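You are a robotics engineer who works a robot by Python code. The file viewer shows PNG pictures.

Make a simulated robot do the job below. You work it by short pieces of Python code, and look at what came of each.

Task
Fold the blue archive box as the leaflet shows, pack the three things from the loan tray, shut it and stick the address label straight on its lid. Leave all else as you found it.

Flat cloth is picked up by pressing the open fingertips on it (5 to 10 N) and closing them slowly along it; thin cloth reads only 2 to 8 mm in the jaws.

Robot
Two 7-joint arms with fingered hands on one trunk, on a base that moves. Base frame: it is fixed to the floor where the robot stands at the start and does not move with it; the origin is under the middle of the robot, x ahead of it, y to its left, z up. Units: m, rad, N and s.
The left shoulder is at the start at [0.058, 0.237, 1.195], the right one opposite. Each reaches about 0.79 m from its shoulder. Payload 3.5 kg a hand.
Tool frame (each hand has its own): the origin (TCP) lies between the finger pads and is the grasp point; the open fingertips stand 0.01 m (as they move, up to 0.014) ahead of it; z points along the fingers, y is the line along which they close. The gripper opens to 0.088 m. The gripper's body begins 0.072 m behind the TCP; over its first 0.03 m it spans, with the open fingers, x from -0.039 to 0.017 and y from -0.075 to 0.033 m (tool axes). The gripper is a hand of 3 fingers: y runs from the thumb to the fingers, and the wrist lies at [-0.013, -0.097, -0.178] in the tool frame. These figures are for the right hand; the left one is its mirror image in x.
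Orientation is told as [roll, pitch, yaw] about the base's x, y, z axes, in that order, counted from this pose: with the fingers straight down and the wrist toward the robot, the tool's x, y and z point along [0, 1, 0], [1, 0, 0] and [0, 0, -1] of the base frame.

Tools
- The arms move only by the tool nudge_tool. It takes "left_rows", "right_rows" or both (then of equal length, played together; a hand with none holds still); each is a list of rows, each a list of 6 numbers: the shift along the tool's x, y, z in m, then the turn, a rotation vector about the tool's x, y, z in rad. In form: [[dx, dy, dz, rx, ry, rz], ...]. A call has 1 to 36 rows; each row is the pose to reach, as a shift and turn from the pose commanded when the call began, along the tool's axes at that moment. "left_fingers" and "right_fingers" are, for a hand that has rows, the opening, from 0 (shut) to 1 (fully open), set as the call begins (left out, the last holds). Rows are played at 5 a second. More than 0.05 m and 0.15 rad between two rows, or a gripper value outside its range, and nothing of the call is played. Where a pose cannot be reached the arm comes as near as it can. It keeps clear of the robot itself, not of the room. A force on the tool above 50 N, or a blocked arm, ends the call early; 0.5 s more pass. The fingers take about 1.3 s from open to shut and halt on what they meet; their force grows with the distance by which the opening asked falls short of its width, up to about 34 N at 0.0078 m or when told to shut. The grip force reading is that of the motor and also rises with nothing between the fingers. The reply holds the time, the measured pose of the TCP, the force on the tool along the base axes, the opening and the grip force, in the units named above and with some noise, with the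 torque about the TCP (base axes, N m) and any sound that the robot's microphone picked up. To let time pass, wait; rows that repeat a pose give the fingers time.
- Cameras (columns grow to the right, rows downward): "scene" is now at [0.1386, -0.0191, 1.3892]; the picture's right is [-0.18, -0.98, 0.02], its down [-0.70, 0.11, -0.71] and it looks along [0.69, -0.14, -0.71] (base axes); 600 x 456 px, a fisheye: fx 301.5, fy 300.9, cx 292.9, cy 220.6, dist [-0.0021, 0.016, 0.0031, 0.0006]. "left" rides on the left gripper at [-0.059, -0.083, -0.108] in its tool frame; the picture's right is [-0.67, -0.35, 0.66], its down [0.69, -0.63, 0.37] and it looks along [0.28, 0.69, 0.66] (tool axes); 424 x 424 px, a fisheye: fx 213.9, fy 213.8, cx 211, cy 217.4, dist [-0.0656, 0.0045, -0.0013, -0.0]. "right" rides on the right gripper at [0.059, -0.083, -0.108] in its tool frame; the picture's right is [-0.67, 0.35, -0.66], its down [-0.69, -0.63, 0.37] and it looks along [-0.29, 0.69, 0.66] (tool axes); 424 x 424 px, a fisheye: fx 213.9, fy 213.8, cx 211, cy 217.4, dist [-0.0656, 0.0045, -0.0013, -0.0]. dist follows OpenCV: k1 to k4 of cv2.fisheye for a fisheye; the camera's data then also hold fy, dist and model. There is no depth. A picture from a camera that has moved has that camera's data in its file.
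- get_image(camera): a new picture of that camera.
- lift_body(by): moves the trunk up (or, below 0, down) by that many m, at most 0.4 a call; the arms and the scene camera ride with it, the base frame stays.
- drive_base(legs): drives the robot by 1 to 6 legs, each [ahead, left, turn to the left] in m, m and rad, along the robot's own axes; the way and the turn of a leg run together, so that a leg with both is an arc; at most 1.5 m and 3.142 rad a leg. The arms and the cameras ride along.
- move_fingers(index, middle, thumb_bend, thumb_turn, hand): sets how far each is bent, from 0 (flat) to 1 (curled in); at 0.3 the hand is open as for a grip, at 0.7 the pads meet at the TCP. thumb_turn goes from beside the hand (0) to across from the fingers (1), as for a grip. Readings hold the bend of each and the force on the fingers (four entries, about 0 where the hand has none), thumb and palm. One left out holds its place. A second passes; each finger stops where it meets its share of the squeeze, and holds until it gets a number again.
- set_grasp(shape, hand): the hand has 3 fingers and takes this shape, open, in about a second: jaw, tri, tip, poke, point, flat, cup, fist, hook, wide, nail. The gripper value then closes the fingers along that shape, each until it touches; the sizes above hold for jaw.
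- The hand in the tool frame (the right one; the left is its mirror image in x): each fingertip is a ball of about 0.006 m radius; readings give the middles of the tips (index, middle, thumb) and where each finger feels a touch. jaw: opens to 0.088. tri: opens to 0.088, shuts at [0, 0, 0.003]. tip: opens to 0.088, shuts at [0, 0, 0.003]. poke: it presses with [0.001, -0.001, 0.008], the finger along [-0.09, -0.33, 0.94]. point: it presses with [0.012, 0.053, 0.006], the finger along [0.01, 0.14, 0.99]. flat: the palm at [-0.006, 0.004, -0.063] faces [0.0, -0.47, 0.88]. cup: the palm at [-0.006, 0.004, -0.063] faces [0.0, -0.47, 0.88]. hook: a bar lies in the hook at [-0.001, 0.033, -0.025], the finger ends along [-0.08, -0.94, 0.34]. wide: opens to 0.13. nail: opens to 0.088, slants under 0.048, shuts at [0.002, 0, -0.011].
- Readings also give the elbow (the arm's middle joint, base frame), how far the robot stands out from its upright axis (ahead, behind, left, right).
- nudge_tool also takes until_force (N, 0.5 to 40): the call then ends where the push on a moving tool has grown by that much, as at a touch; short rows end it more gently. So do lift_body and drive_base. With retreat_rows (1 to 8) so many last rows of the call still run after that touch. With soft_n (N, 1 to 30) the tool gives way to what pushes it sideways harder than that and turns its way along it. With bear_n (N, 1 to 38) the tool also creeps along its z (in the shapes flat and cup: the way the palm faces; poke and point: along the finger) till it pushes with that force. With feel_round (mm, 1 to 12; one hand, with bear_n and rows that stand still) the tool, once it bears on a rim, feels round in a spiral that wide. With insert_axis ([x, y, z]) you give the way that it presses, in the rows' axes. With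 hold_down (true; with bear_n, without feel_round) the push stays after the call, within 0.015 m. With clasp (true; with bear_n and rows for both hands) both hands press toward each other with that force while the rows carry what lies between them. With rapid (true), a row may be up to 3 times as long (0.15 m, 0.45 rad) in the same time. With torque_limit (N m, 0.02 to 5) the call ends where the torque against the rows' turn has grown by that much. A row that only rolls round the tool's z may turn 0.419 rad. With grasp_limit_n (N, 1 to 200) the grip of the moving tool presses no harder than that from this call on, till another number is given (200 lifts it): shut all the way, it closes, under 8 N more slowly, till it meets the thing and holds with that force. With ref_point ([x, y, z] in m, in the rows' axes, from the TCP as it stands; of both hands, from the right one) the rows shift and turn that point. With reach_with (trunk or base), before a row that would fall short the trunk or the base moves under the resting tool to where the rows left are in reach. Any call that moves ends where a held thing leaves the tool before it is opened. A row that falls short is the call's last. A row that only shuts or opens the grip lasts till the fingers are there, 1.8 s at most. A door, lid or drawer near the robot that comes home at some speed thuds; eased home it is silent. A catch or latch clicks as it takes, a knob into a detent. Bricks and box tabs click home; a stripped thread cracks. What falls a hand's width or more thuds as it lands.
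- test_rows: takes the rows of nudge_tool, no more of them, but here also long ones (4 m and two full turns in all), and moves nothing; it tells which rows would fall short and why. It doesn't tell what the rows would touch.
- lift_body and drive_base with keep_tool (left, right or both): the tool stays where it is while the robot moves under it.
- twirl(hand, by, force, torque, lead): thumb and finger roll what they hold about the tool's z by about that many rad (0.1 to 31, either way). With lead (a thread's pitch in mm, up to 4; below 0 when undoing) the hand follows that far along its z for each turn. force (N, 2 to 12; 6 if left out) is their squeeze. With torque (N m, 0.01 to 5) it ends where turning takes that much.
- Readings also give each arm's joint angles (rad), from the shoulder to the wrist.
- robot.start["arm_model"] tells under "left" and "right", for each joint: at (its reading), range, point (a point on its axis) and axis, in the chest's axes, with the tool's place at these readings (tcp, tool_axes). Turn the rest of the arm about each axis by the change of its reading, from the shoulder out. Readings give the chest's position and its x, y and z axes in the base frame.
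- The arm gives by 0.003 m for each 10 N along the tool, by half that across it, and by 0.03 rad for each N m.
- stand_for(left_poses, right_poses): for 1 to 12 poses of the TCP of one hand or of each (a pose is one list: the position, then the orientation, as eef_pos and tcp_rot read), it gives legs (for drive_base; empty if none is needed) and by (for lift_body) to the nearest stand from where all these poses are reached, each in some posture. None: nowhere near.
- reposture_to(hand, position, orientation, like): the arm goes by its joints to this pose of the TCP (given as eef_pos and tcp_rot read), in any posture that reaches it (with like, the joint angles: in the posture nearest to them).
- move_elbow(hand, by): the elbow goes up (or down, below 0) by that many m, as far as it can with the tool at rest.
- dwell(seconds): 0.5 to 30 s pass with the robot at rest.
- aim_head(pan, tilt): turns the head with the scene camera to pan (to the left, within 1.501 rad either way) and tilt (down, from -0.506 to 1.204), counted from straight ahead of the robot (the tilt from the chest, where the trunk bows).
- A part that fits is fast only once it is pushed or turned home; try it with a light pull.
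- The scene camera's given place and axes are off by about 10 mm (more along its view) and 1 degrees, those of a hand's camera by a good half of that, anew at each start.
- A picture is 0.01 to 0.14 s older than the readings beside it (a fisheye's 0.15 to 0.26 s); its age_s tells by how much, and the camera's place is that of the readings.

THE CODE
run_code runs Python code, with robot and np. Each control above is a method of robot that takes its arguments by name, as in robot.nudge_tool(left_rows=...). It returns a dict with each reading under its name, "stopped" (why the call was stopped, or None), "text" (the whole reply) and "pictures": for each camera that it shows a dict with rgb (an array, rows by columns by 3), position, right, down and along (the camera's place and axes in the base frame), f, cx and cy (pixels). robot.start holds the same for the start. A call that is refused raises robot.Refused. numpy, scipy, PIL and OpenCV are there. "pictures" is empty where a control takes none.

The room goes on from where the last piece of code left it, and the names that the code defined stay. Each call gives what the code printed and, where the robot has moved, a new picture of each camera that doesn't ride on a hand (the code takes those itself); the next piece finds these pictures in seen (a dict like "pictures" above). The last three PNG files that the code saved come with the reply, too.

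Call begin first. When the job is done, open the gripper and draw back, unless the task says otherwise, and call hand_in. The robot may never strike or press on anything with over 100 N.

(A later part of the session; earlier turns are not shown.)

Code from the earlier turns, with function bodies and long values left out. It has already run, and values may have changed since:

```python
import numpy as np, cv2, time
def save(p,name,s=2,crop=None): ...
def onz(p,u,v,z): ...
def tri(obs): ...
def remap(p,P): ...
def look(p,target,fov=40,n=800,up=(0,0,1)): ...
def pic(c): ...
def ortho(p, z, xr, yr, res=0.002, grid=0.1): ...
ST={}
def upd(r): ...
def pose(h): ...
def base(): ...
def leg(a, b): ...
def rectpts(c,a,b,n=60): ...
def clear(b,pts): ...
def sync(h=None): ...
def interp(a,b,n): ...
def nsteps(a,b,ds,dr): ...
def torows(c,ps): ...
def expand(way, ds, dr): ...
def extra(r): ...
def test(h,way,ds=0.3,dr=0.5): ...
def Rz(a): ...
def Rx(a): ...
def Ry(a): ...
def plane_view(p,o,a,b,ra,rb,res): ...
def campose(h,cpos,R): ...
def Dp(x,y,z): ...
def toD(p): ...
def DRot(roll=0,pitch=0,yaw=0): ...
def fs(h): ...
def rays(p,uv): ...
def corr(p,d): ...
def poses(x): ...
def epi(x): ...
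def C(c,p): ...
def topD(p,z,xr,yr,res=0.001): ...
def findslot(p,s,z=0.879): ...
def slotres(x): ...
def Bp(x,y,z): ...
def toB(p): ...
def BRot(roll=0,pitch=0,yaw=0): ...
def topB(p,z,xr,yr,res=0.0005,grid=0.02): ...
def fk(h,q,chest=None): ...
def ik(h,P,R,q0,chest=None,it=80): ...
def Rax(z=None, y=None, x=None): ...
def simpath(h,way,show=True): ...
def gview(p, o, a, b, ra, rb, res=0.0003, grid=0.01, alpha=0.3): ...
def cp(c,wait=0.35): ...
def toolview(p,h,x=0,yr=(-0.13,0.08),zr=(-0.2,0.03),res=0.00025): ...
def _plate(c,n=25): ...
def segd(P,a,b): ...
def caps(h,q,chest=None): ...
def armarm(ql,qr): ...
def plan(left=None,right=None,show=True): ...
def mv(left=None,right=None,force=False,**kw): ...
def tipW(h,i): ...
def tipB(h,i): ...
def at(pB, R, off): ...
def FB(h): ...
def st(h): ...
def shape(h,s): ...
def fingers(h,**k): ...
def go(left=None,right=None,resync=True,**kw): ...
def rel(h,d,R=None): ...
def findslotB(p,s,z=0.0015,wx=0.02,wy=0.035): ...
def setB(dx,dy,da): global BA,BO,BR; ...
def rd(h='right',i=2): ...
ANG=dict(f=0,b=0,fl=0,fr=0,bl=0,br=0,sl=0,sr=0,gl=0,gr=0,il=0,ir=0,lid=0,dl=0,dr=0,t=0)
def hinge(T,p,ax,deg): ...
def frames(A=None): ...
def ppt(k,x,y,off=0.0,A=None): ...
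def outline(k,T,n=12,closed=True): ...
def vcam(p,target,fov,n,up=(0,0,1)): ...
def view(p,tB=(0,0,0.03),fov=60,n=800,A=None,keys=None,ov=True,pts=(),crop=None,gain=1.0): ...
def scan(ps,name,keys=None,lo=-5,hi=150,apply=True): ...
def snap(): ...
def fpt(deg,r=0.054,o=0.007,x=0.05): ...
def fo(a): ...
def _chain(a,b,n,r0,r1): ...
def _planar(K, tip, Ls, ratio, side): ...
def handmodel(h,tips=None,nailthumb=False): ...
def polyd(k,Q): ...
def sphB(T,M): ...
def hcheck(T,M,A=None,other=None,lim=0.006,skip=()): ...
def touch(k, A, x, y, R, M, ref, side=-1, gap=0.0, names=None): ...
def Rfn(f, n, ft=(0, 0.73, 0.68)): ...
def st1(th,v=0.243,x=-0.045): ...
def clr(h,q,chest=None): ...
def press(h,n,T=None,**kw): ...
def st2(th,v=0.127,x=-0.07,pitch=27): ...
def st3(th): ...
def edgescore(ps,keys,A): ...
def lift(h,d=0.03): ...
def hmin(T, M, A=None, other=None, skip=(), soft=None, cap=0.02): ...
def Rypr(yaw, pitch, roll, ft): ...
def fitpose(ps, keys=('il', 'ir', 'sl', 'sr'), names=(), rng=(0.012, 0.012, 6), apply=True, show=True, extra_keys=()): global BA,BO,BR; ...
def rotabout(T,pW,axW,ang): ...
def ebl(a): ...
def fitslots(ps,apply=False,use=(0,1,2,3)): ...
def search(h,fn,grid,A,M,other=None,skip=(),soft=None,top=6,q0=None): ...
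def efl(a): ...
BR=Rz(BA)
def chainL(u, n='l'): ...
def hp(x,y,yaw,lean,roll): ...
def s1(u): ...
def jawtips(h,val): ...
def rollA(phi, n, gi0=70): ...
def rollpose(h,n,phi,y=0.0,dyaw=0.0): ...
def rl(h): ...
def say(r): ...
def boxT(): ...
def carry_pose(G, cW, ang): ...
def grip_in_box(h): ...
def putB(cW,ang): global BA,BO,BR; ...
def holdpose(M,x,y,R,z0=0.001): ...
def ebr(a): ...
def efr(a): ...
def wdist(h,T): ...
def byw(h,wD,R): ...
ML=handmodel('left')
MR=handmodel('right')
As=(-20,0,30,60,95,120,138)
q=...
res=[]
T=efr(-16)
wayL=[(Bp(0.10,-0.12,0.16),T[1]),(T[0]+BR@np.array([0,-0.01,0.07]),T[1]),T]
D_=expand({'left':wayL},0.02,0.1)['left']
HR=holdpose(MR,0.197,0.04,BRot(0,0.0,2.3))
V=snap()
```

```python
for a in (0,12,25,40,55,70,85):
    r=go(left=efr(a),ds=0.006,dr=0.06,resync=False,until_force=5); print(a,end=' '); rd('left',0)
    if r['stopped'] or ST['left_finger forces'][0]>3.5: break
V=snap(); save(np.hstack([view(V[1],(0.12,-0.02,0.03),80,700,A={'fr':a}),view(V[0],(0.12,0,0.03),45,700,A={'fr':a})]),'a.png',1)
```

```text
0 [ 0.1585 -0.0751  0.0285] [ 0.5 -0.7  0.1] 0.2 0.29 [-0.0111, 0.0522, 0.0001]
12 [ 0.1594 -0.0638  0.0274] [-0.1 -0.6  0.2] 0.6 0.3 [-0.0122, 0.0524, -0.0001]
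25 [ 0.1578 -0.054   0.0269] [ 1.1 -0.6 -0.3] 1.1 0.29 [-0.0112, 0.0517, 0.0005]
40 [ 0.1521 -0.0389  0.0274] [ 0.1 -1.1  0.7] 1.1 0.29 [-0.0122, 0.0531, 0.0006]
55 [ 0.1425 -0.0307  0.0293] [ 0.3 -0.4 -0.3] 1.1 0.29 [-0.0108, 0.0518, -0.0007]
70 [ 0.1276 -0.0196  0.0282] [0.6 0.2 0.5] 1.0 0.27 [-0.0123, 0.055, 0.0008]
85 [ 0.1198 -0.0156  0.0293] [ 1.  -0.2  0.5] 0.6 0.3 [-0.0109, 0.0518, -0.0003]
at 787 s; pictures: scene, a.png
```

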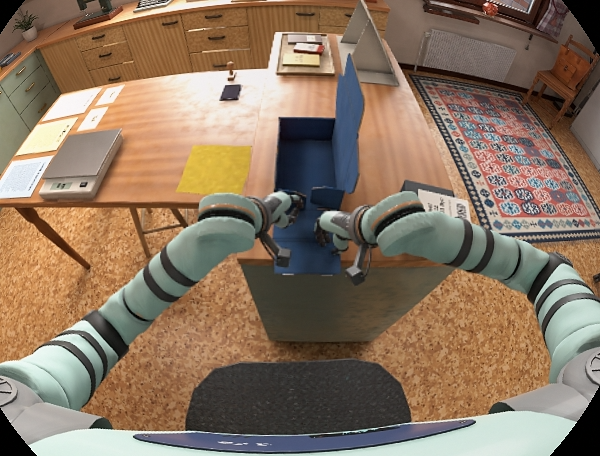

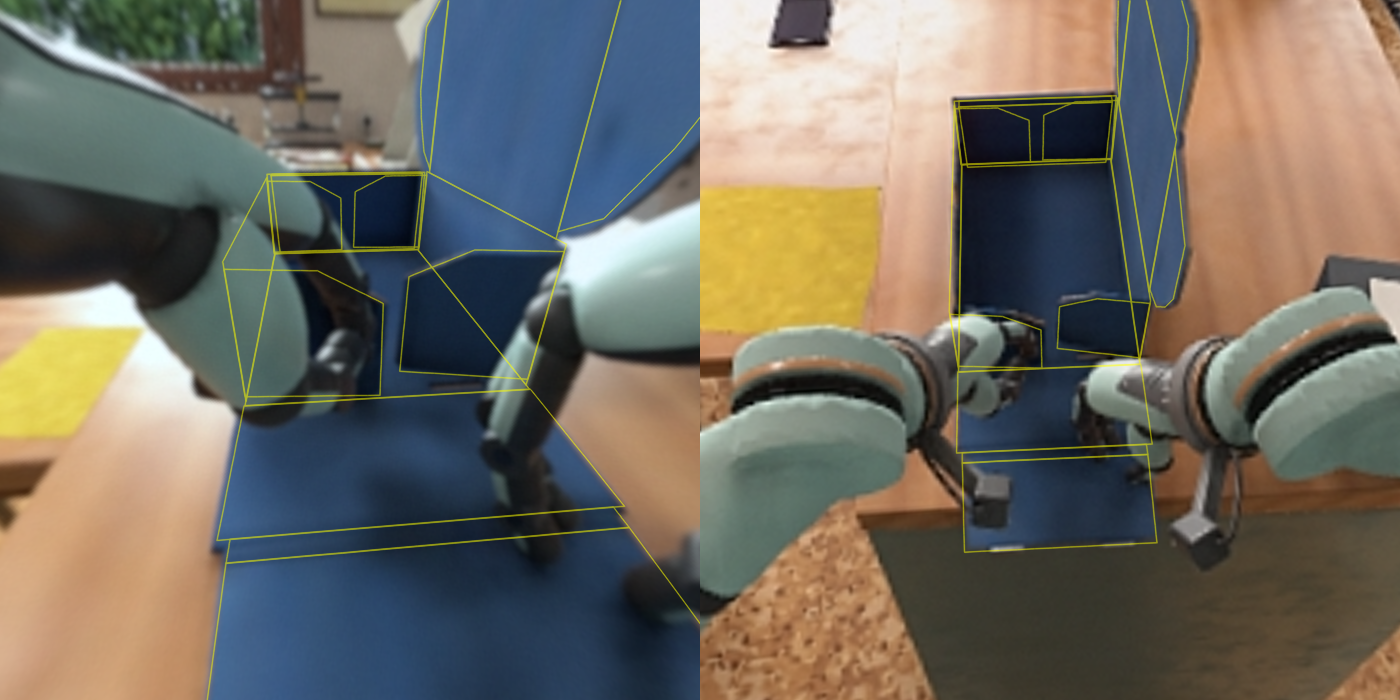

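```python
for a in (100,112,122,130,135,138):
    r=go(left=efr(a),ds=0.005,dr=0.06,resync=False,until_force=5); print(a,end=' '); rd('left',0)
    if r['stopped'] or ST['left_finger forces'][0]>3.0: break
go(left=(None,None),hold=2,resync=False); rd('left',0)
go(left=[efr(x) for x in (120,100,85,70)],ds=0.01,dr=0.1,resync=False); rd('left',0)
V=snap(); scan(V,'fr',lo=60,hi=130)
save(np.hstack([view(V[1],(0.12,-0.02,0.03),80,700),view(V[0],(0.12,0,0.03),45,700)]),'a.png',1)
```

```text
100 [ 0.1053 -0.0148  0.0282] [ 0.2  0.4 -0.2] 0.8 0.29 [-0.012, 0.0528, 0.0007]
112 [ 0.0957 -0.0162  0.0274] [ 1.3 -0.1  0.1] 0.8 0.28 [-0.012, 0.0528, 0.0007]
122 [ 0.0863 -0.0199  0.0293] [ 1.7  0.  -0.3] 0.8 0.29 [-0.0111, 0.0533, -0.0003]
130 [ 0.082  -0.0221  0.0285] [ 0.8  0.4 -1.4] 1.0 0.29 [-0.0124, 0.0514, 0.0001]
135 [ 0.076  -0.0229  0.0278] [ 1.2  0.2 -0.1] 0.8 0.29 [-0.0117, 0.0527, 0.0002]
138 [ 0.0734 -0.0278  0.0268] [0.4 1.7 1.1] 1.0 0.3 [-0.0112, 0.0522, 0.0001]
[ 0.0729 -0.0267  0.0273] [1.3 0.6 0.6] 0.9 0.28 [-0.0124, 0.0529, -0.0003]
[ 0.1307 -0.0202  0.0276] [ 0.4 -0.7 -0.6] 0.0 0.29 [-0.0112, 0.0524, -0.0003]
fr [(99.0, 1.12), (71.0, 1.05), (79.0, 1.0)]
at 797 s; pictures: scene, a.png
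```

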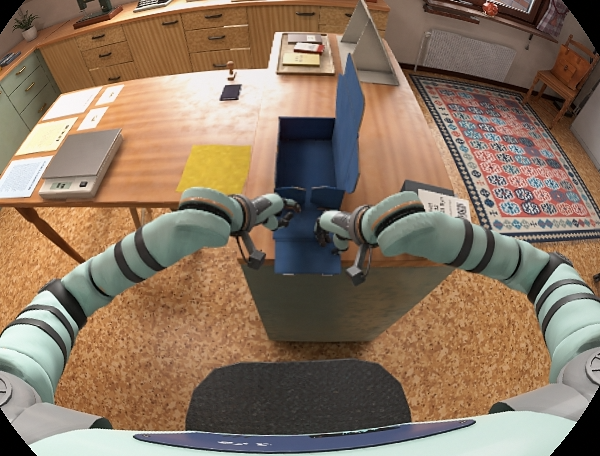

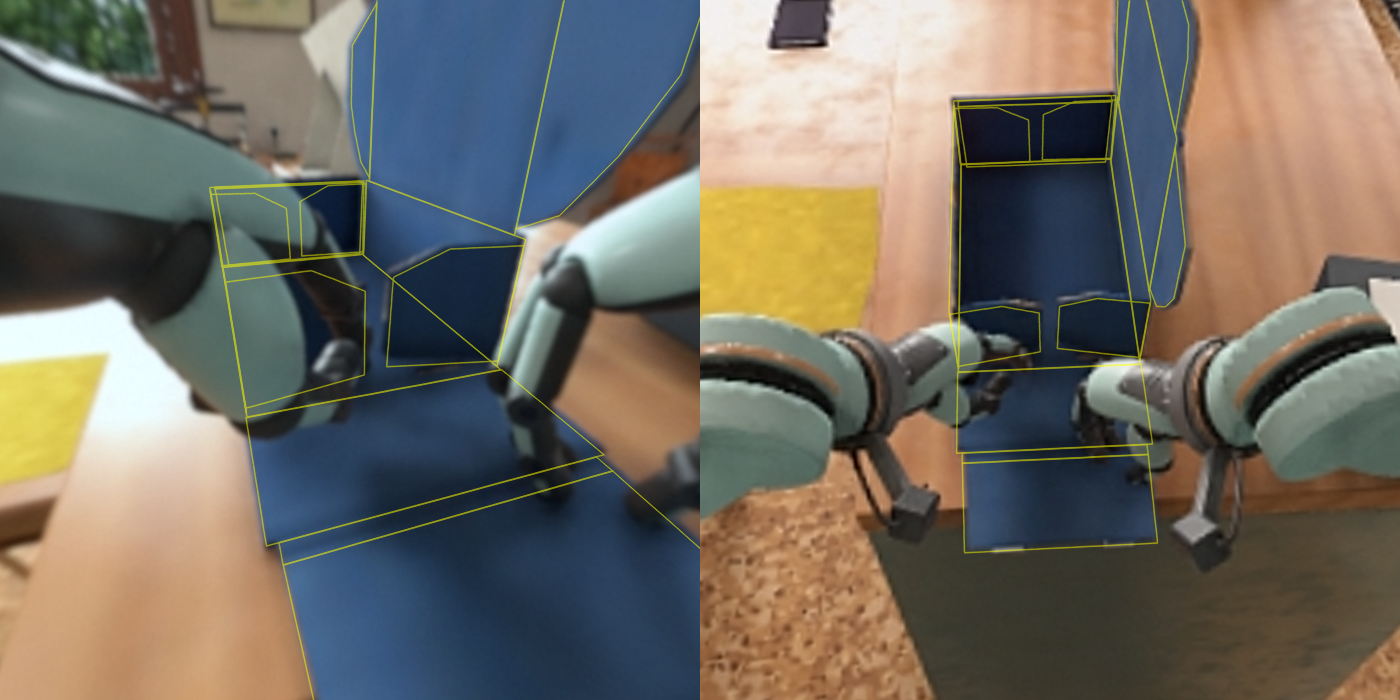

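```python
sync('left'); mv(left=[rel('left',(0.015,-0.01,0.02)),rel('left',(0.01,-0.04,0.12))],ds=0.025)
lift('right',0.06)
sync(); 
print(wdist('left',pose('left')),wdist('right',pose('right')))
r=upd(robot.drive_base(legs=[[0.028,-0.03,0]],keep_tool='both')); say(r); sync(); print(toD(np.r_[base()[:2],0.885]),base())
shape('left','jaw'); go(left=(None,None),lf=0.15,hold=5)
ML=handmodel('left')
HL=holdpose(ML,-0.055,-0.012,BRot(0,0,0.25)); print(wdist('left',HL),hmin(HL,ML,skip=('base','table')))
plan(left=[(HL[0]+[0,0,0.11],HL[1]),HL]); print(test('left',[(HL[0]+[0,0,0.11],HL[1]),HL]))
print(wdist('left',pose('left')),wdist('right',pose('right')))
```

```text
(0.302, array([-0.375,  0.266,  0.296]), array([-0.665,  0.344,  0.325])) (0.301, array([-0.389, -0.034,  0.246]), array([-0.662, -0.133,  0.326]))
[-0.6894  0.0779  0.    ] [ 0.0843 -0.0555  0.272 ]
(0.598, array([-0.074,  0.178,  0.186]), array([-0.64 ,  0.316,  0.323])) (np.float64(0.008785677704051736), 'thenar-f')
left {'ik': 0.003, 'leaflet': 0.388, 'holder': 0.211, 'table': 0.061} q [ 1.39  0.08 -0.65  0.19  1.84 -1.3  -0.89] elbow [ 0.24 -0.17  0.26]
arm-arm 0.093
every row is in reach
left fingertips at the last pose, as now bent (base frame): [[0.685, 0.097, 0.891], [0.698, 0.103, 0.89], [0.678, 0.122, 0.891]]
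(0.268, array([-0.377,  0.267,  0.297]), array([-0.64 ,  0.316,  0.323])) (0.287, array([-0.39 , -0.033,  0.246]), array([-0.635, -0.161,  0.326]))
at 807 s; pictures: scene
```

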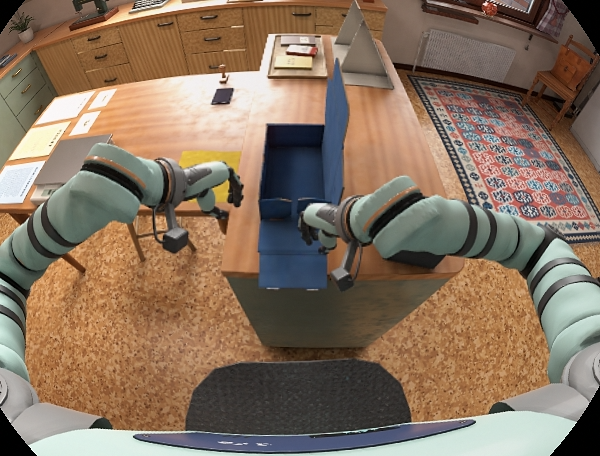

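```python
shape('right','nail'); go(right=(None,None),rf=0.4,hold=5); fingers('right',index=0.95)
MR=handmodel('right',nailthumb=True); print(ST['right_fingertips'])
src='''
def s1r(u):
    pt=np.interp(u,[0,50],[-0.6,0.0]); x=np.interp(u,[0,20],[0.2475,0.243])
    return touch('ir',chainL(u,'r'),x,0.008,BRot(0,pt,np.pi/2+0.15),MR,'thtip',gap=0.0015*np.clip((u-80)/40,0,1))
'''
open('h22.py','w').write(src); exec(src)
ML_keep=ML; ML=(MR[0]*[-1,1,1],MR[1],MR[2])
for u in (0,20,60,100,150): print(u,toB(s1(u)[0]),toB(s1r(u)[0]),chainL(u,'r'))
ML=ML_keep
HL=holdpose(ML,-0.045,-0.012,BRot(0,0,0.25)); print(wdist('left',HL))
q=np.array(ST['right_joint angles'])
for u in (-8,0,10,20,40,60,80,100,120,140,152):
    T=s1r(u); q,e=ik('right',T[0],T[1],q); print(u,toB(T[0]).round(3),hmin(T,MR,chainL(max(u,0),'r'),other=(HL,ML),skip=(('thtip','ir'),('th','ir'))),round(e,4),q.round(2),wdist('right',T)[0],round(clr('right',q)['holder'],3))
for phi in (88,120,150,180,210,240,270):
    T,val,A=rollpose('right','r',phi); M_=handmodel('right',jawtips('right',val)); q,e=ik('right',T[0],T[1],q)
    print(phi,toB(T[0]).round(3),round(val,2),hmin(T,M_,A,other=(HL,ML),skip=('ir','sr')),round(e,4),q.round(2),wdist('right',T)[0],hmin(HL,ML,A,skip=('base','table','f')))
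```

```text
[[0.0038, -0.0111, -0.0377], [-0.0079, -0.0028, -0.0383], [0.0001, -0.0248, -0.0118]]
0 [-0.2207  0.004  -0.0027] [ 0.2207  0.004  -0.0027] {'sr': 0, 'gr': 0.0, 'ir': 0.0}
20 [-0.204   0.004   0.0516] [0.204  0.004  0.0516] {'sr': 20, 'gr': 9.6, 'ir': 8.4}
60 [-0.137   0.0044  0.1066] [0.137  0.0044 0.1066] {'sr': 60, 'gr': 14, 'ir': 12}
100 [-0.0618  0.0044  0.1109] [0.0618 0.0044 0.1109] {'sr': 91, 'gr': 18.5, 'ir': 16.5}
150 [-0.0319  0.0044  0.0745] [0.0319 0.0044 0.0745] {'sr': 91, 'gr': 43.5, 'ir': 41.5}
(0.589, array([-0.084,  0.179,  0.186]), array([-0.64 ,  0.316,  0.323]))
-8 [ 0.218  0.004 -0.021] (np.float64(-0.03335217019779549), 'th-table') 0.0002 [ 0.42  0.4  -1.36  2.08 -0.25 -1.82  1.96] 0.348 0.12
0 [ 0.221  0.004 -0.003] (np.float64(-0.014910271288915786), 'th-table') 0.0 [ 0.42  0.4  -1.33  2.13 -0.22 -1.86  1.92] 0.333 0.121
10 [0.216 0.004 0.026] (np.float64(0.012695820777838793), 'ix-ir') 0.0 [ 0.41  0.34 -1.19  2.23  0.   -1.95  1.77] 0.307 0.119
20 [0.204 0.004 0.052] (np.float64(0.01098246856062646), 'ixtip-ir') 0.0 [ 0.41  0.25 -1.02  2.27  0.24 -2.08  1.65] 0.296 0.113
40 [0.173 0.004 0.086] (np.float64(0.008349888632981587), 'ixtip-ir') 0.0001 [ 0.46 -0.01 -0.67  2.19  0.62 -2.38  1.48] 0.315 0.098
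60 [0.137 0.004 0.107] (np.float64(0.006481930787210659), 'ix-ir') 0.0 [ 0.58 -0.15 -0.45  2.04  0.77 -2.53  1.42] 0.352 0.084
80 [0.094 0.004 0.116] (np.float64(0.005183763727280061), 'ix-ir') 0.0001 [ 0.7  -0.1  -0.38  1.9   0.8  -2.43  1.37] 0.386 0.058
100 [0.062 0.004 0.111] (np.float64(0.005142207133657402), 'ix-ir') 0.0 [ 0.78 -0.03 -0.37  1.78  0.8  -2.29  1.33] 0.413 0.04
120 [0.046 0.004 0.1  ] (np.float64(0.008900191509011258), 'ix-ir') 0.0 [ 0.8   0.02 -0.39  1.72  0.78 -2.18  1.3 ] 0.427 0.033
140 [0.035 0.004 0.084] (np.float64(0.009369732920587265), 'wrist-t') 0.0 [ 0.81  0.05 -0.42  1.66  0.75 -2.08  1.27] 0.439 0.026
152 [0.031 0.004 0.073] (np.float64(0.007416476125367937), 'wrist-t') 0.0 [ 0.8   0.07 -0.44  1.63  0.73 -2.02  1.26] 0.444 0.022
88 [ 0.24  -0.002  0.082] 0.9 (0.02, None) 0.0002 [ 0.27 -0.19 -0.82  2.26  0.49 -2.65  1.66] 0.296 (0.02, None)
120 [ 0.186 -0.002  0.109] 0.9 (0.02, None) 0.0002 [ 0.44 -0.2  -0.66  2.17  0.55 -2.61  1.59] 0.319 (0.02, None)
150 [ 0.128 -0.002  0.1  ] 0.9 (0.02, None) 0.0 [ 0.6   0.02 -0.69  2.06  0.53 -2.33  1.63] 0.348 (0.02, None)
180 [ 0.094 -0.002  0.072] 0.7 (np.float64(0.012250412566106476), 'thtip-gr') 0.0 [ 0.67  0.21 -0.84  1.97  0.38 -2.04  1.71] 0.372 (0.02, None)
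210 [ 0.093 -0.002  0.055] 0.52 (np.float64(0.010308644325216065), 'th-gr') 0.0002 [ 0.67  0.11 -0.69  1.87  0.6  -2.15  1.63] 0.393 (0.02, None)
240 [ 0.1   -0.002  0.04 ] 0.34 (np.float64(0.010822910626285109), 'th-gr') 0.0001 [ 0.66  0.04 -0.59  1.79  0.74 -2.25  1.61] 0.409 (0.02, None)
270 [ 0.11  -0.002  0.031] 0.11 (np.float64(-0.006015380120020633), 'mdtip-br') 0.0 [ 0.64  0.02 -0.58  1.79  0.77 -2.28  1.61] 0.409 (0.02, None)
at 812 s; pictures: scene
```

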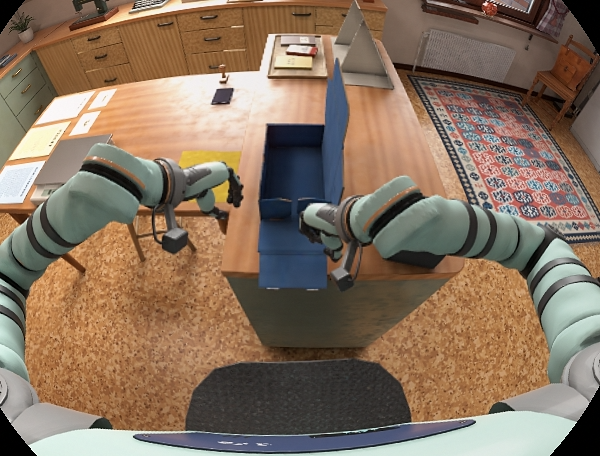

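```python
src='''
def armbox(h,q=None,A=None,keys=('lid','dl','dr','t')):
    q=ST[h+'_joint angles'] if q is None else q; T_=frames(A); P=np.vstack([outline(k,T_,8) for k in keys]); cs=caps(h,q)
    return round(float(min(segd(P,a,b).min()-r for a,b,r in cs[:4])),3)
'''
open('h23.py','w').write(src); exec(src)
mv(left=(HL[0]+[0,0,0.11],HL[1]))
V=snap(); fitpose(V,keys=('ir','sr','gl','br','fr','dr'),rng=(0.004,0.004,1.5))
HL=holdpose(ML,-0.042,-0.012,BRot(0,0,0.25))
press('left',14,HL); print(ST['left_finger forces'],ST['left_joint angles'])
V=snap(); save(np.hstack([topB(V[0],-0.002,(0.1,0.3),(-0.12,0.12),0.0004,0.02),topB(V[2],-0.002,(0.1,0.3),(-0.12,0.12),0.0004,0.02)]),'a.png',1)
```

```text
pose shift mm [-0.1 -2.3] deg 0.25 {} gain 1.03
left tcp [-0.0421 -0.0173  0.0102] tips [[-0.0402, -0.0045, 0.0067], [-0.0538, -0.0067, 0.0067], [-0.039, -0.029, 0.0072]] F [ 0.8 -0.8 15.1] ff [5.3, 0.0, 0.0, 0.0] bend [0.64, 0.64, 0.66, 1.0]
[5.3, 0.0, 0.0, 0.0, 9.9, 0.1] [1.239, 0.197, -0.665, 0.592, 1.747, -1.347, -0.651]
at 820 s; pictures: scene, a.png
```

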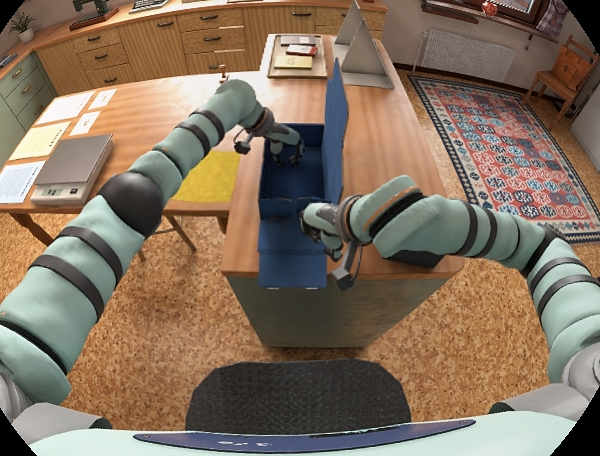

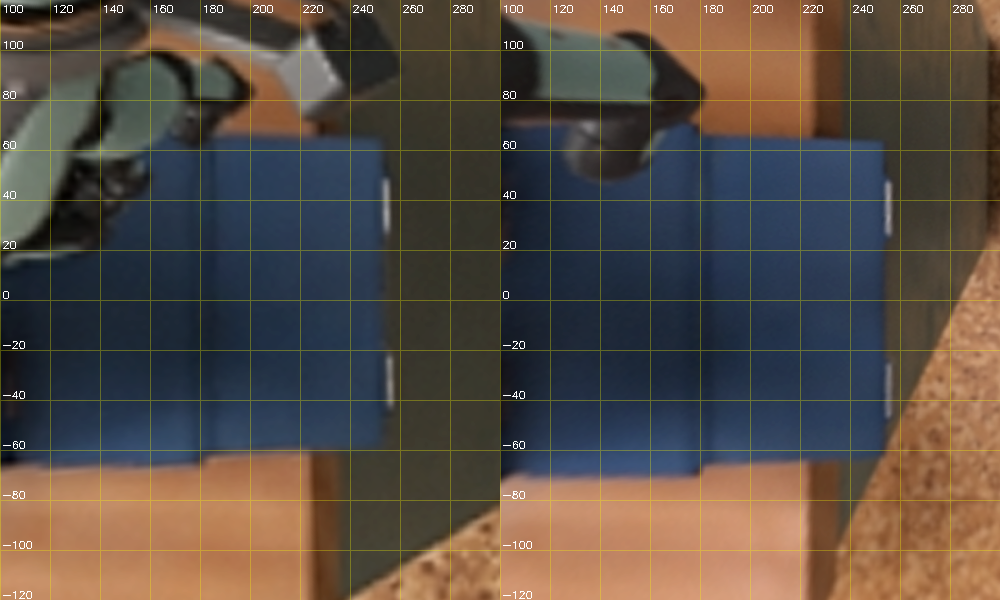

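```python
T0=s1r(0); Tu=(T0[0]+BR@np.array([-0.002,0,-0.005]),T0[1]); Ta=(Tu[0]+BR@np.array([0.035,0,0]),T0[1]); Tb=(Tu[0]+BR@np.array([0.035,0,0.035]),T0[1])
wayR=[Tb,Ta,Tu]
plan(right=wayR); print(test('right',wayR))
D_=expand({'right':wayR},0.012,0.08)['right']
for w in D_[::2]: print(hmin(w,MR,skip=('table',)),wdist('right',w)[0], (sphB(w,MR)[sphB(w,MR)[:,2]-MR[1]<0][:,0]-MR[1][sphB(w,MR)[:,2]-MR[1]<0]).min(initial=9).round(3))
print(hmin(Tu,MR,skip=('table',('thtip','ir'))))
```

```text
right {'ik': 0.0, 'leaflet': 0.63, 'holder': 0.053, 'table': 0.039} q [ 0.54  0.42 -1.42  2.11 -0.11 -1.96  2.07] elbow [0.37 0.33 0.07]
arm-arm 0.154
every row is in reach
right fingertips at the last pose, as now bent (base frame): [[0.391, 0.025, 0.903], [0.403, 0.016, 0.905], [0.398, 0.024, 0.871]]
(0.02, None) 0.278 9.0
(0.02, None) 0.264 9.0
(0.02, None) 0.259 9.0
(0.02, None) 0.265 9.0
(0.02, None) 0.28 9.0
(0.02, None) 0.304 9.0
(np.float64(0.017502267468769282), 'thtip-ir') 0.32 0.274
(np.float64(0.006369114821539396), 'ix-ir') 0.332 0.263
(np.float64(0.0050000000000000105), 'thtip-ir') 0.338 0.24
(np.float64(0.006162812509813383), 'ix-ir')
at 820 s; pictures: scene
```

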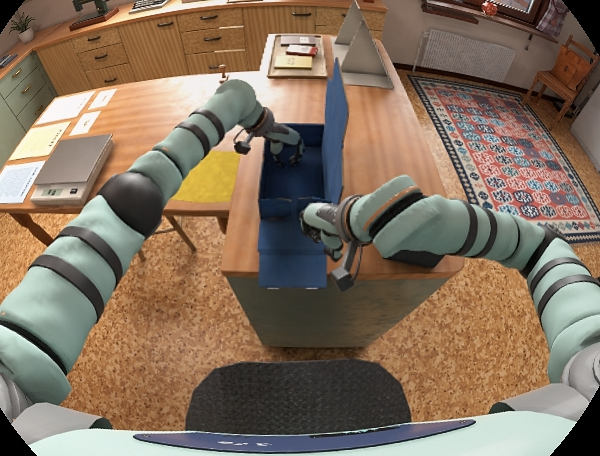

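```python
mv(right=wayR[:2],ds=0.02); st('right'); print(ST['right_joint angles'])
V=snap(); save(np.hstack([view(V[2],(0.25,0.0,0.0),60,700),view(V[0],(0.2,0,0.0),45,700)]),'a.png',1)
```

```text
right tcp [ 0.2536  0.0049 -0.0081] tips [[0.2868, 0.0068, 0.02], [0.276, 0.0164, 0.0219], [0.2797, 0.0077, -0.012]] F [ 0.  -0.8 -0.5] ff [0.0, 0.0, 0.0, 0.1] bend [0.95, 0.93, 0.42, 1.0]
[0.468, 0.396, -1.48, 2.164, -0.166, -2.039, 2.079]
at 823 s; pictures: scene, a.png
```

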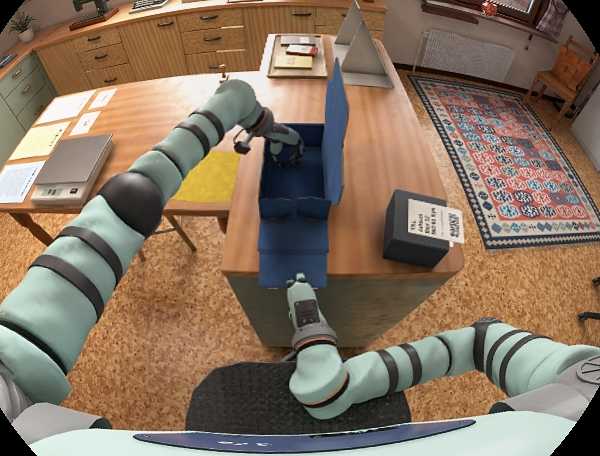

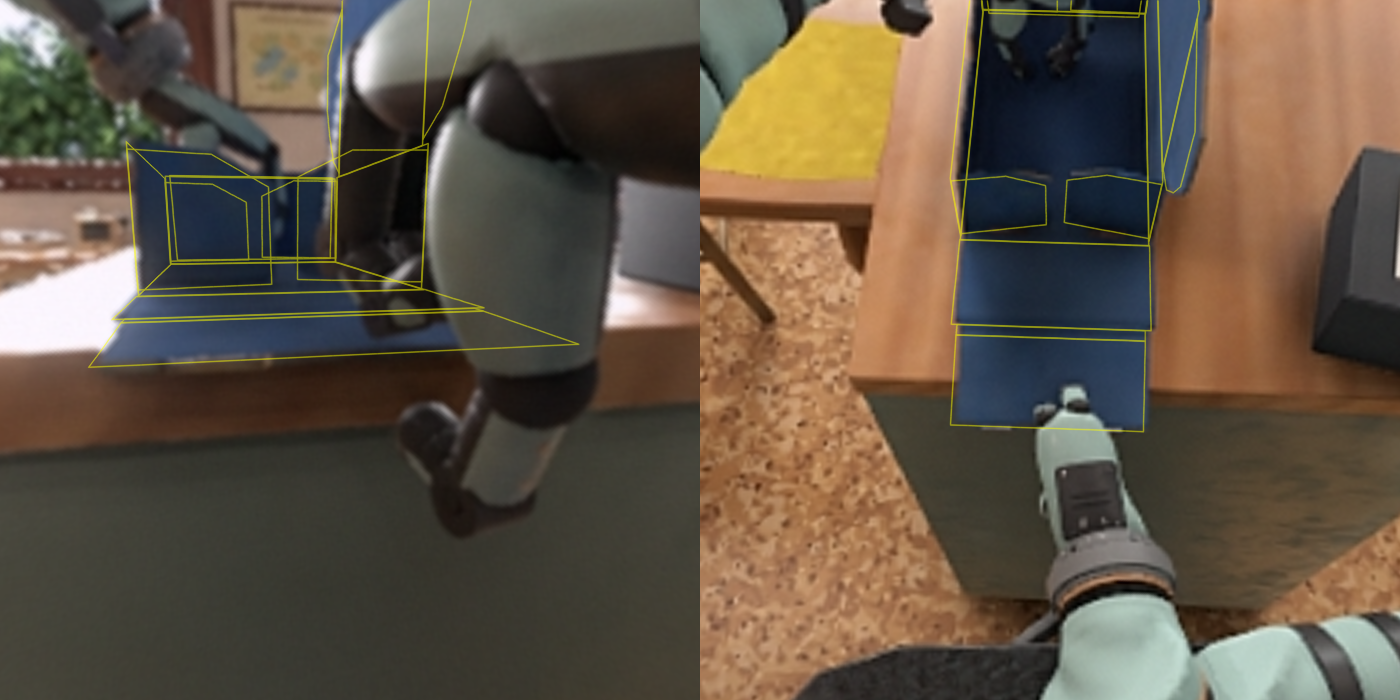

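```python
r=go(right=Tu,ds=0.005,until_force=3); rd('right',2)
for u in (0,5,12,20,30,40):
    r=go(right=s1r(u),ds=0.008,dr=0.08,resync=False,until_force=6); print(u,end=' '); rd('right',2)
    if r['stopped']: break
print(ST['right_joint angles'],clr('right',ST['right_joint angles']),toD(np.array(ST['right_elbow'])))
V=snap(); save(np.hstack([view(V[2],(0.17,0.0,0.05),80,700,A=chainL(u,'r')),view(V[0],(0.15,0,0.03),45,700,A=chainL(u,'r'))]),'a.png',1)
```

```text
[ 0.2438  0.0064 -0.0111] [ 0.1 -0.6  0.3] 0.0 0.42 [0.0012, -0.0239, -0.0116]
0 [ 0.2467  0.0067 -0.0071] [ 0.1  0.3 -0.1] 0.0 0.42 [0.0012, -0.0239, -0.0116]
5 [0.2473 0.0065 0.0103] [ 0.  -0.3 -0.4] 0.5 0.42 [0.0012, -0.0243, -0.0118]
12 [0.2407 0.0056 0.0322] [ 0.4  1.1 -0.9] 0.8 0.42 [-0.0001, -0.0245, -0.0114]
20 [0.2324 0.0059 0.0542] [ 0.8 -0.2 -0.8] 1.0 0.41 [0.0015, -0.0244, -0.0119]
30 [0.2127 0.0061 0.0785] [ 0.7 -0.2 -0.3] 1.1 0.41 [0.0015, -0.0244, -0.0119]
40 [0.1978 0.0051 0.0962] [ 1.3  1.1 -0.9] 0.9 0.41 [0.0015, -0.0244, -0.0119]
[0.543, 0.063, -0.723, 2.189, 0.761, -2.454, 1.655] {'leaflet': np.float64(0.5984995685124455), 'holder': np.float64(0.08112879986645403), 'table': np.float64(0.09122121531959056)} [-0.4937 -0.1479  0.0562]
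at 831 s; pictures: scene, a.png
```

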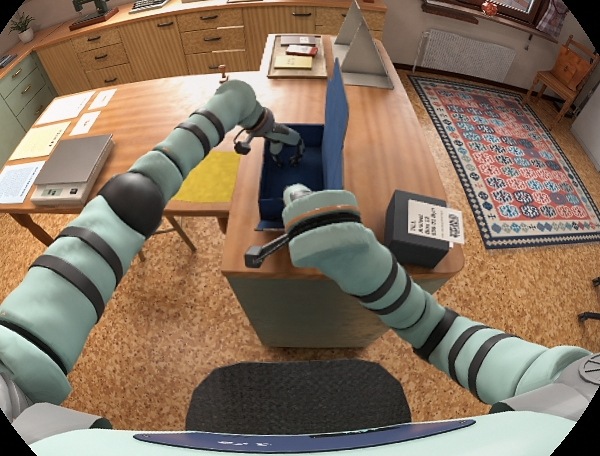

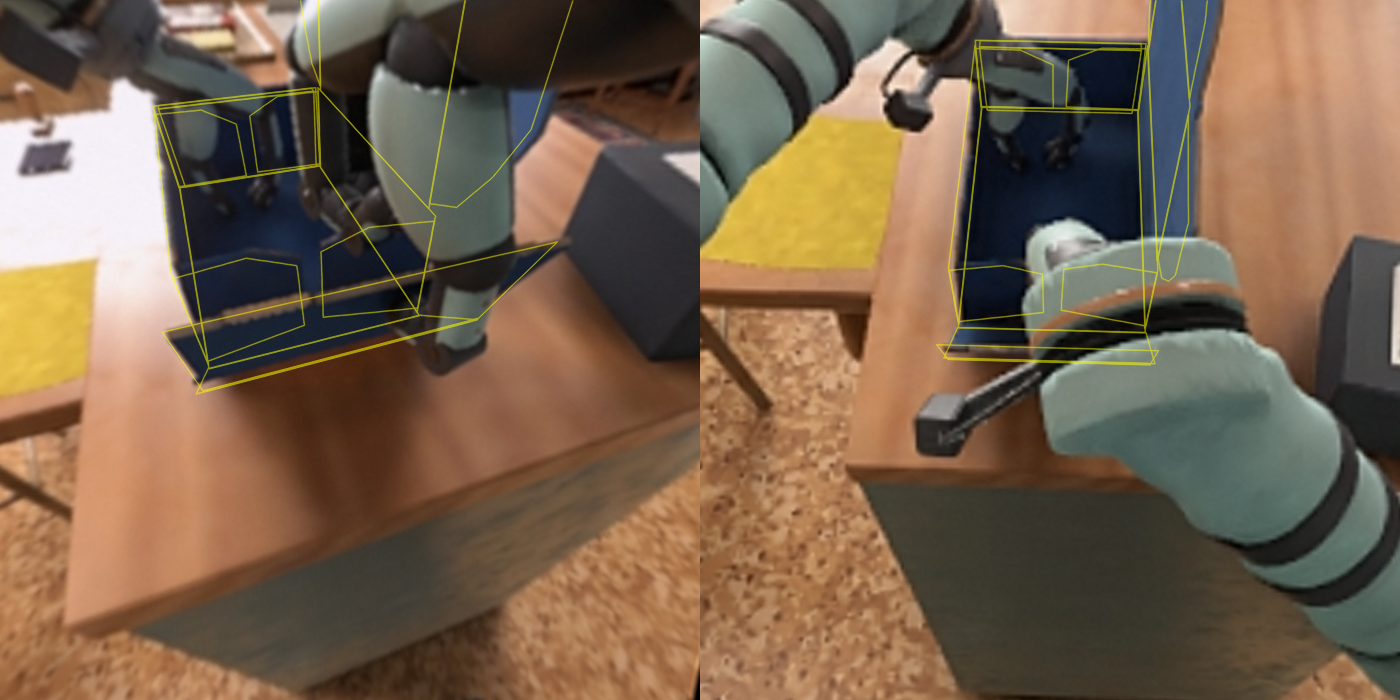

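```python
r=upd(robot.move_elbow(hand='right',by=0.06)); say(r); rd('right',2)
q=np.array(ST['right_joint angles']); print(q)
for u in (50,70,90,110,130,152):
    T=s1r(u); q,e=ik('right',T[0],T[1],q); print(u,round(e,4),q.round(2),round(clr('right',q)['holder'],3),armbox('right',q))
```

```text
[0.1977 0.0047 0.0958] [ 1.3 -0.4  0.2] 0.9 0.41 [0.0015, -0.0244, -0.0119]
[ 0.812  0.325 -0.923  2.201  1.103 -2.489  2.107]
50 0.0001 [ 0.85  0.3  -0.8   2.11  1.29 -2.53  2.07] 0.025 0.038
70 0.0001 [ 0.93  0.32 -0.74  1.98  1.26 -2.4   1.92] 0.03 0.033
90 0.0001 [ 0.98  0.33 -0.71  1.83  1.17 -2.21  1.73] 0.04 0.015
110 0.0 [ 0.99  0.33 -0.71  1.75  1.11 -2.1   1.65] 0.042 0.008
130 0.0 [ 1.    0.33 -0.73  1.68  1.06 -2.    1.58] 0.042 0.006
152 0.0 [ 0.98  0.33 -0.75  1.63  1.   -1.91  1.53] 0.04 0.003
at 832 s; pictures: scene
```

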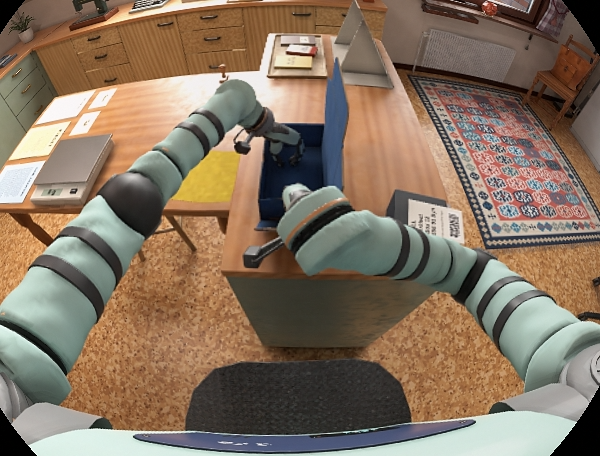

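```python
src='''
def s1r(u):
    pt=np.interp(u,[0,50],[-0.6,0.0]); x=np.interp(u,[0,20],[0.2475,0.243]); dy=np.interp(u,[40,110],[0.15,-0.08]); y=np.interp(u,[40,110],[0.008,0.004])
    return touch('ir',chainL(u,'r'),x,y,BRot(0,pt,np.pi/2+dy),MR,'thtip',gap=0.0015*np.clip((u-80)/40,0,1))
'''
open('h22.py','w').write(src); exec(src)
q=np.array(ST['right_joint angles']); print(clr('right',q))
for u in (50,70,90,110,130,152):
    T=s1r(u); q,e=ik('right',T[0],T[1],q); print(u,round(e,4),q.round(2),round(clr('right',q)['holder'],3),armbox('right',q),hmin(T,MR,chainL(u,'r'),other=(HL,ML),skip=(('thtip','ir'),('th','ir'))),round(armarm(ST['left_joint angles'],q),3))
```

```text
{'leaflet': np.float64(0.5981660091058744), 'holder': np.float64(0.02509118901414857), 'table': np.float64(0.08380826076207472)}
50 0.0 [ 0.84  0.28 -0.79  2.1   1.3  -2.58  2.12] 0.025 0.04 (np.float64(0.008004884972420717), 'ixtip-ir') 0.097
70 0.0001 [ 0.92  0.27 -0.73  1.97  1.29 -2.53  2.07] 0.029 0.037 (np.float64(0.005800868057138252), 'ix-ir') 0.08
90 0.0 [ 0.99  0.27 -0.71  1.8   1.19 -2.38  1.95] 0.038 0.023 (np.float64(0.005594899382402688), 'ix-ir') 0.068
110 0.0 [ 1.01  0.26 -0.72  1.71  1.13 -2.32  1.95] 0.042 0.02 (np.float64(0.007209289204350347), 'ix-ir') 0.054
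130 0.0 [ 1.02  0.28 -0.74  1.65  1.07 -2.2   1.88] 0.044 0.018 (np.float64(0.011869558085133843), 'ix-ir') 0.042
152 0.0 [ 1.01  0.28 -0.78  1.59  1.01 -2.09  1.83] 0.042 0.004 (np.float64(0.017771559995796105), 'ix-ir') 0.034
at 832 s; pictures: none, as the robot has not moved
```

```python
for u in (50,62,74,86,98,110,122,134):
    r=go(right=s1r(u),ds=0.008,dr=0.08,resync=False,until_force=7); print(u,end=' '); rd('right',2)
    c=clr('right',ST['right_joint angles'])['holder']; b=armbox('right'); print('    ',round(c,3),b,FB('left').round(1))
    if r['stopped'] or c<0.012 or b<0.0: break
V=snap(); save(np.hstack([view(V[2],(0.1,0.0,0.06),80,700,A=chainL(u,'r')),view(V[1],(0.08,0,0.06),80,700,A=chainL(u,'r'))]),'a.png',1)
```

```text
50 [0.1799 0.0052 0.1097] [ 0.   0.9 -0.4] 0.8 0.41 [0.0015, -0.0244, -0.0119]
     0.025 0.043 [ 0.2 -0.2 14.7]
62 [0.1556 0.0037 0.1196] [ 0.6  0.1 -1.5] 0.7 0.41 [0.0015, -0.0244, -0.0119]
     0.027 0.04 [ 0.6 -0.4 14.3]
74 [0.1297 0.0036 0.1272] [ 0.3 -0.1 -0.3] 0.7 0.41 [0.0015, -0.0244, -0.0119]
     0.032 0.039 [-0.3 -0.  13.1]
86 [0.1044 0.0041 0.1272] [ 0.4  0.5 -0.8] 0.7 0.41 [-0.0002, -0.0247, -0.0119]
     0.039 0.029 [ 1.2 -0.1 15.1]
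98 [0.0879 0.0035 0.123 ] [ 2.4 -0.   0.4] 1.8 0.41 [0.0006, -0.0244, -0.0107]
     0.043 0.024 [ 1.3  1.  13. ]
110 [0.0775 0.0035 0.1163] [1.9 1.7 0.7] 2.1 0.41 [0.0006, -0.0244, -0.0107]
     0.044 0.023 [ 1.1 -3.1 11.8]
122 [0.0683 0.0035 0.107 ] [ 1.5 -1.3  0.8] 1.7 0.42 [0.0012, -0.0248, -0.0104]
     0.045 0.021 [ 0.  -1.1 14.2]
134 [0.0626 0.0024 0.1015] [ 1.5 -0.2  1.8] 1.8 0.42 [-0.0002, -0.0249, -0.0122]
     0.046 0.017 [ 0.4 -1.1 14.1]
at 842 s; pictures: scene, a.png
```

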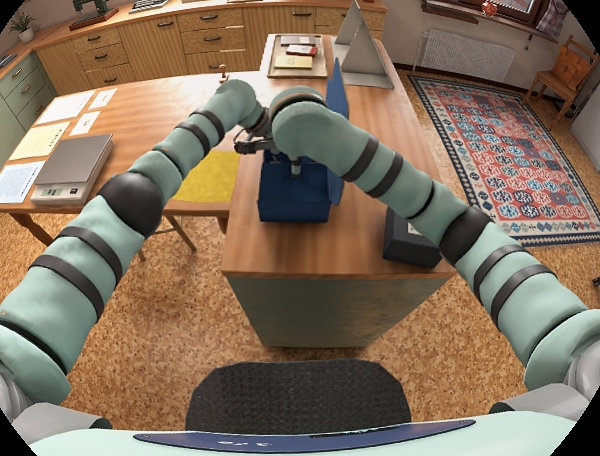

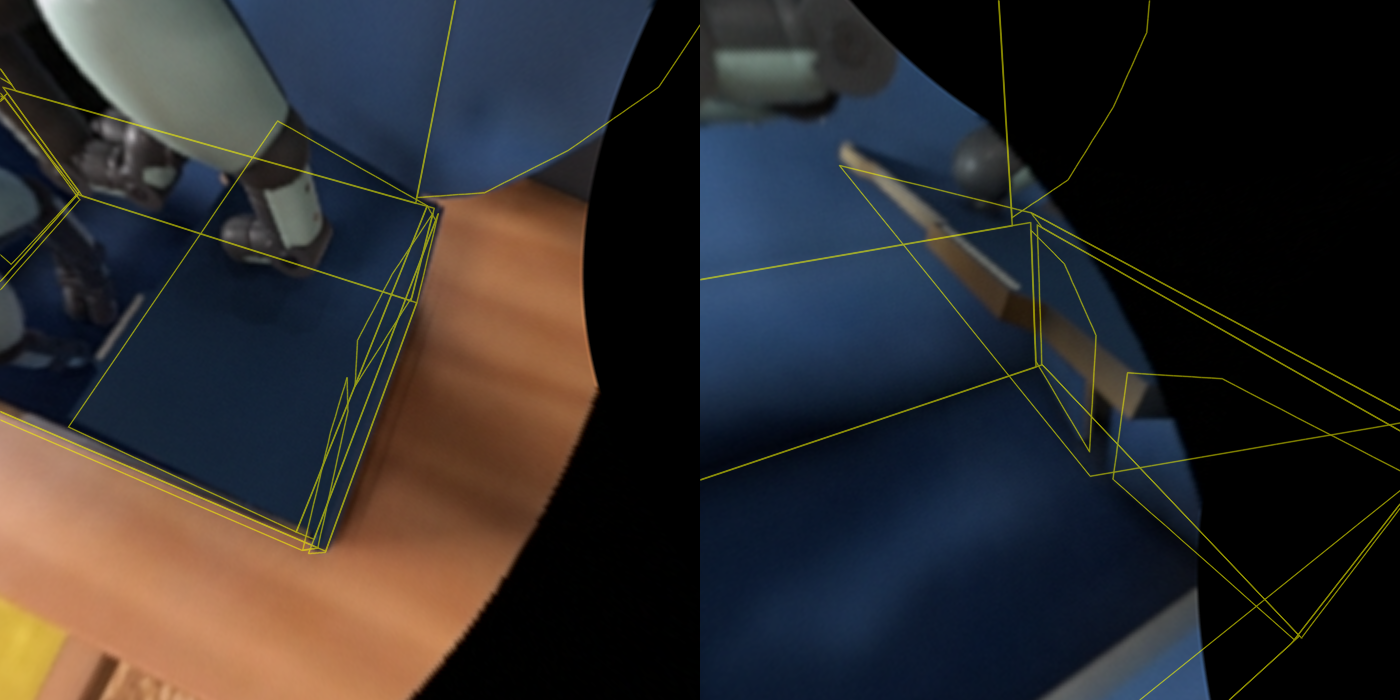

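```python
for u in (143,152):
    r=go(right=s1r(u),ds=0.008,dr=0.08,resync=False,until_force=7); print(u,end=' '); rd('right',2); print('    ',armbox('right'))
r=go(right=[s1r(u) for u in (140,125,110,98,86,74,62,52,44)],ds=0.012,dr=0.08,resync=False); rd('right',2)
r=go(right=rel('right',(0.02,0,0.012)),ds=0.012,resync=False); rd('right',2); print(ST['right_joint angles'],clr('right',ST['right_joint angles']))
V=snap()
A={'sr':45,'gr':25,'ir':25}
save(np.hstack([view(V[2],(0.15,0.0,0.06),80,700,A=A),view(V[0],(0.12,0,0.06),50,700,A=A)]),'a.png',1)
```

```text
143 [0.0575 0.004  0.0936] [1.4 0.6 1.3] 1.4 0.42 [-0.0002, -0.0249, -0.0122]
     0.012
152 [0.0566 0.0046 0.084 ] [-1.4  0.3  2.3] 1.4 0.42 [0.0, -0.0239, -0.0116]
     0.007
[0.1903 0.0061 0.1026] [-0.2  0.6  0.9] 0.1 0.42 [0.001, -0.0234, -0.0124]
[0.2108 0.0047 0.1139] [ 0.2 -0.5  0. ] 0.0 0.42 [0.001, -0.0234, -0.0124]
[0.761, 0.222, -0.827, 2.224, 1.302, -2.775, 2.232] {'leaflet': np.float64(0.6055085310748581), 'holder': np.float64(0.03682347663566443), 'table': np.float64(0.07671118974853128)}
at 849 s; pictures: scene, a.png
```

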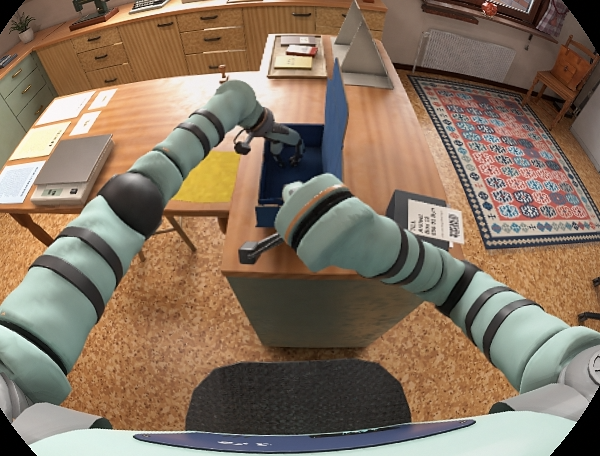

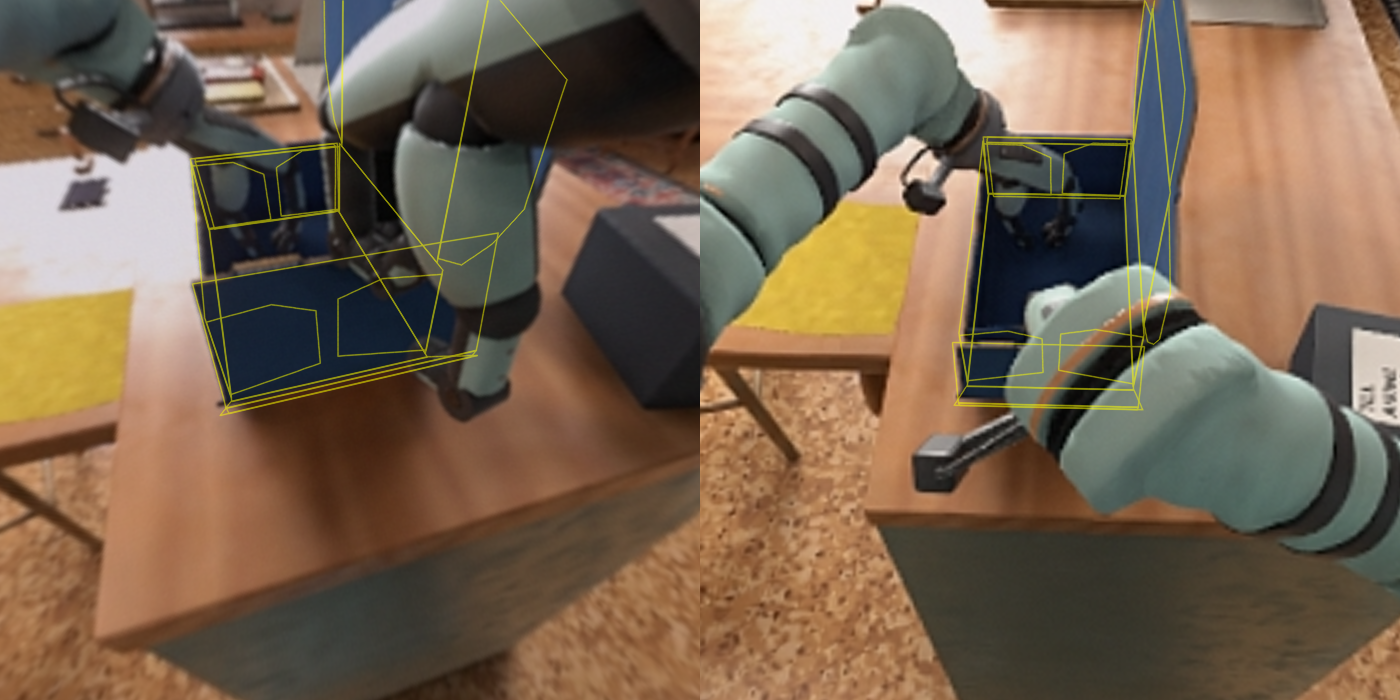

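```python
ANG.update(sr=46,gr=25,ir=25)
Tq=(Bp(0.25,0.0,0.09),BRot(0,-0.15,np.pi/2+0.12)); mv(right=Tq,ds=0.02); print(ST['right_joint angles'])
shape('right','jaw'); go(right=(None,None),rf=0.9,hold=3,grasp_limit_n=7); MR=handmodel('right'); st('right')
q=np.array(ST['right_joint angles'])
DY=lambda phi:np.interp(phi,[88,140],[0.12,0.0])
for phi in (84,96,110,130,150,180,210,240,270):
    T,val,A=rollpose('right','r',phi,dyaw=DY(phi)); M_=handmodel('right',jawtips('right',val)); q,e=ik('right',T[0],T[1],q)
    print(phi,toB(T[0]).round(3),round(val,2),hmin(T,M_,None if phi<100 else A,other=(HL,ML),skip=() if phi<100 else ('ir','sr')),round(e,4),q.round(2),round(clr('right',q)['holder'],3),armbox('right',q))
```

```text
[0.4, -0.005, -0.93, 2.367, 0.738, -2.759, 1.894]
right tcp [0.2493 0.0015 0.0912] tips [[0.2051, -0.0089, 0.0945], [0.2026, 0.0055, 0.0948], [0.294, 0.0072, 0.081]] F [-0.4 -0.6  0.8] ff [0.1, 0.0, 0.1, 0.0] bend [0.34, 0.34, 0.32, 0.97]
84 [0.246 0.004 0.076] 0.9 (0.02, None) 0.0 [ 0.37 -0.03 -0.84  2.32  0.82 -2.75  1.85] 0.139 0.113
96 [0.228 0.003 0.092] 0.9 (np.float64(0.007609743612227674), 'md-ir') 0.0 [ 0.4  -0.1  -0.76  2.29  0.84 -2.8   1.82] 0.134 0.1
110 [0.204 0.001 0.105] 0.9 (0.02, None) 0.0 [ 0.47 -0.14 -0.68  2.23  0.86 -2.82  1.8 ] 0.123 0.085
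130 [ 0.167 -0.001  0.109] 0.9 (0.02, None) 0.0001 [ 0.6  -0.01 -0.7   2.15  0.82 -2.66  1.85] 0.083 0.066
150 [ 0.128 -0.002  0.1  ] 0.9 (0.02, None) 0.0001 [ 0.73  0.16 -0.79  2.06  0.76 -2.42  1.89] 0.048 0.042
180 [ 0.094 -0.002  0.072] 0.7 (np.float64(0.012250412566106414), 'thtip-gr') 0.0 [ 0.81  0.32 -0.97  1.96  0.55 -2.1   1.92] 0.027 0.026
210 [ 0.093 -0.002  0.055] 0.52 (np.float64(0.010308644325216065), 'th-gr') 0.0001 [ 0.81  0.26 -0.83  1.87  0.8  -2.16  1.85] 0.025 0.02
240 [ 0.1   -0.002  0.04 ] 0.34 (np.float64(0.010822910626285053), 'th-gr') 0.0 [ 0.8   0.21 -0.75  1.79  0.96 -2.23  1.83] 0.022 0.01
270 [ 0.11  -0.002  0.031] 0.11 (np.float64(-0.006015380120020606), 'mdtip-br') 0.0 [ 0.78  0.2  -0.74  1.79  0.99 -2.26  1.84] 0.021 0.012
at 853 s; pictures: scene
```

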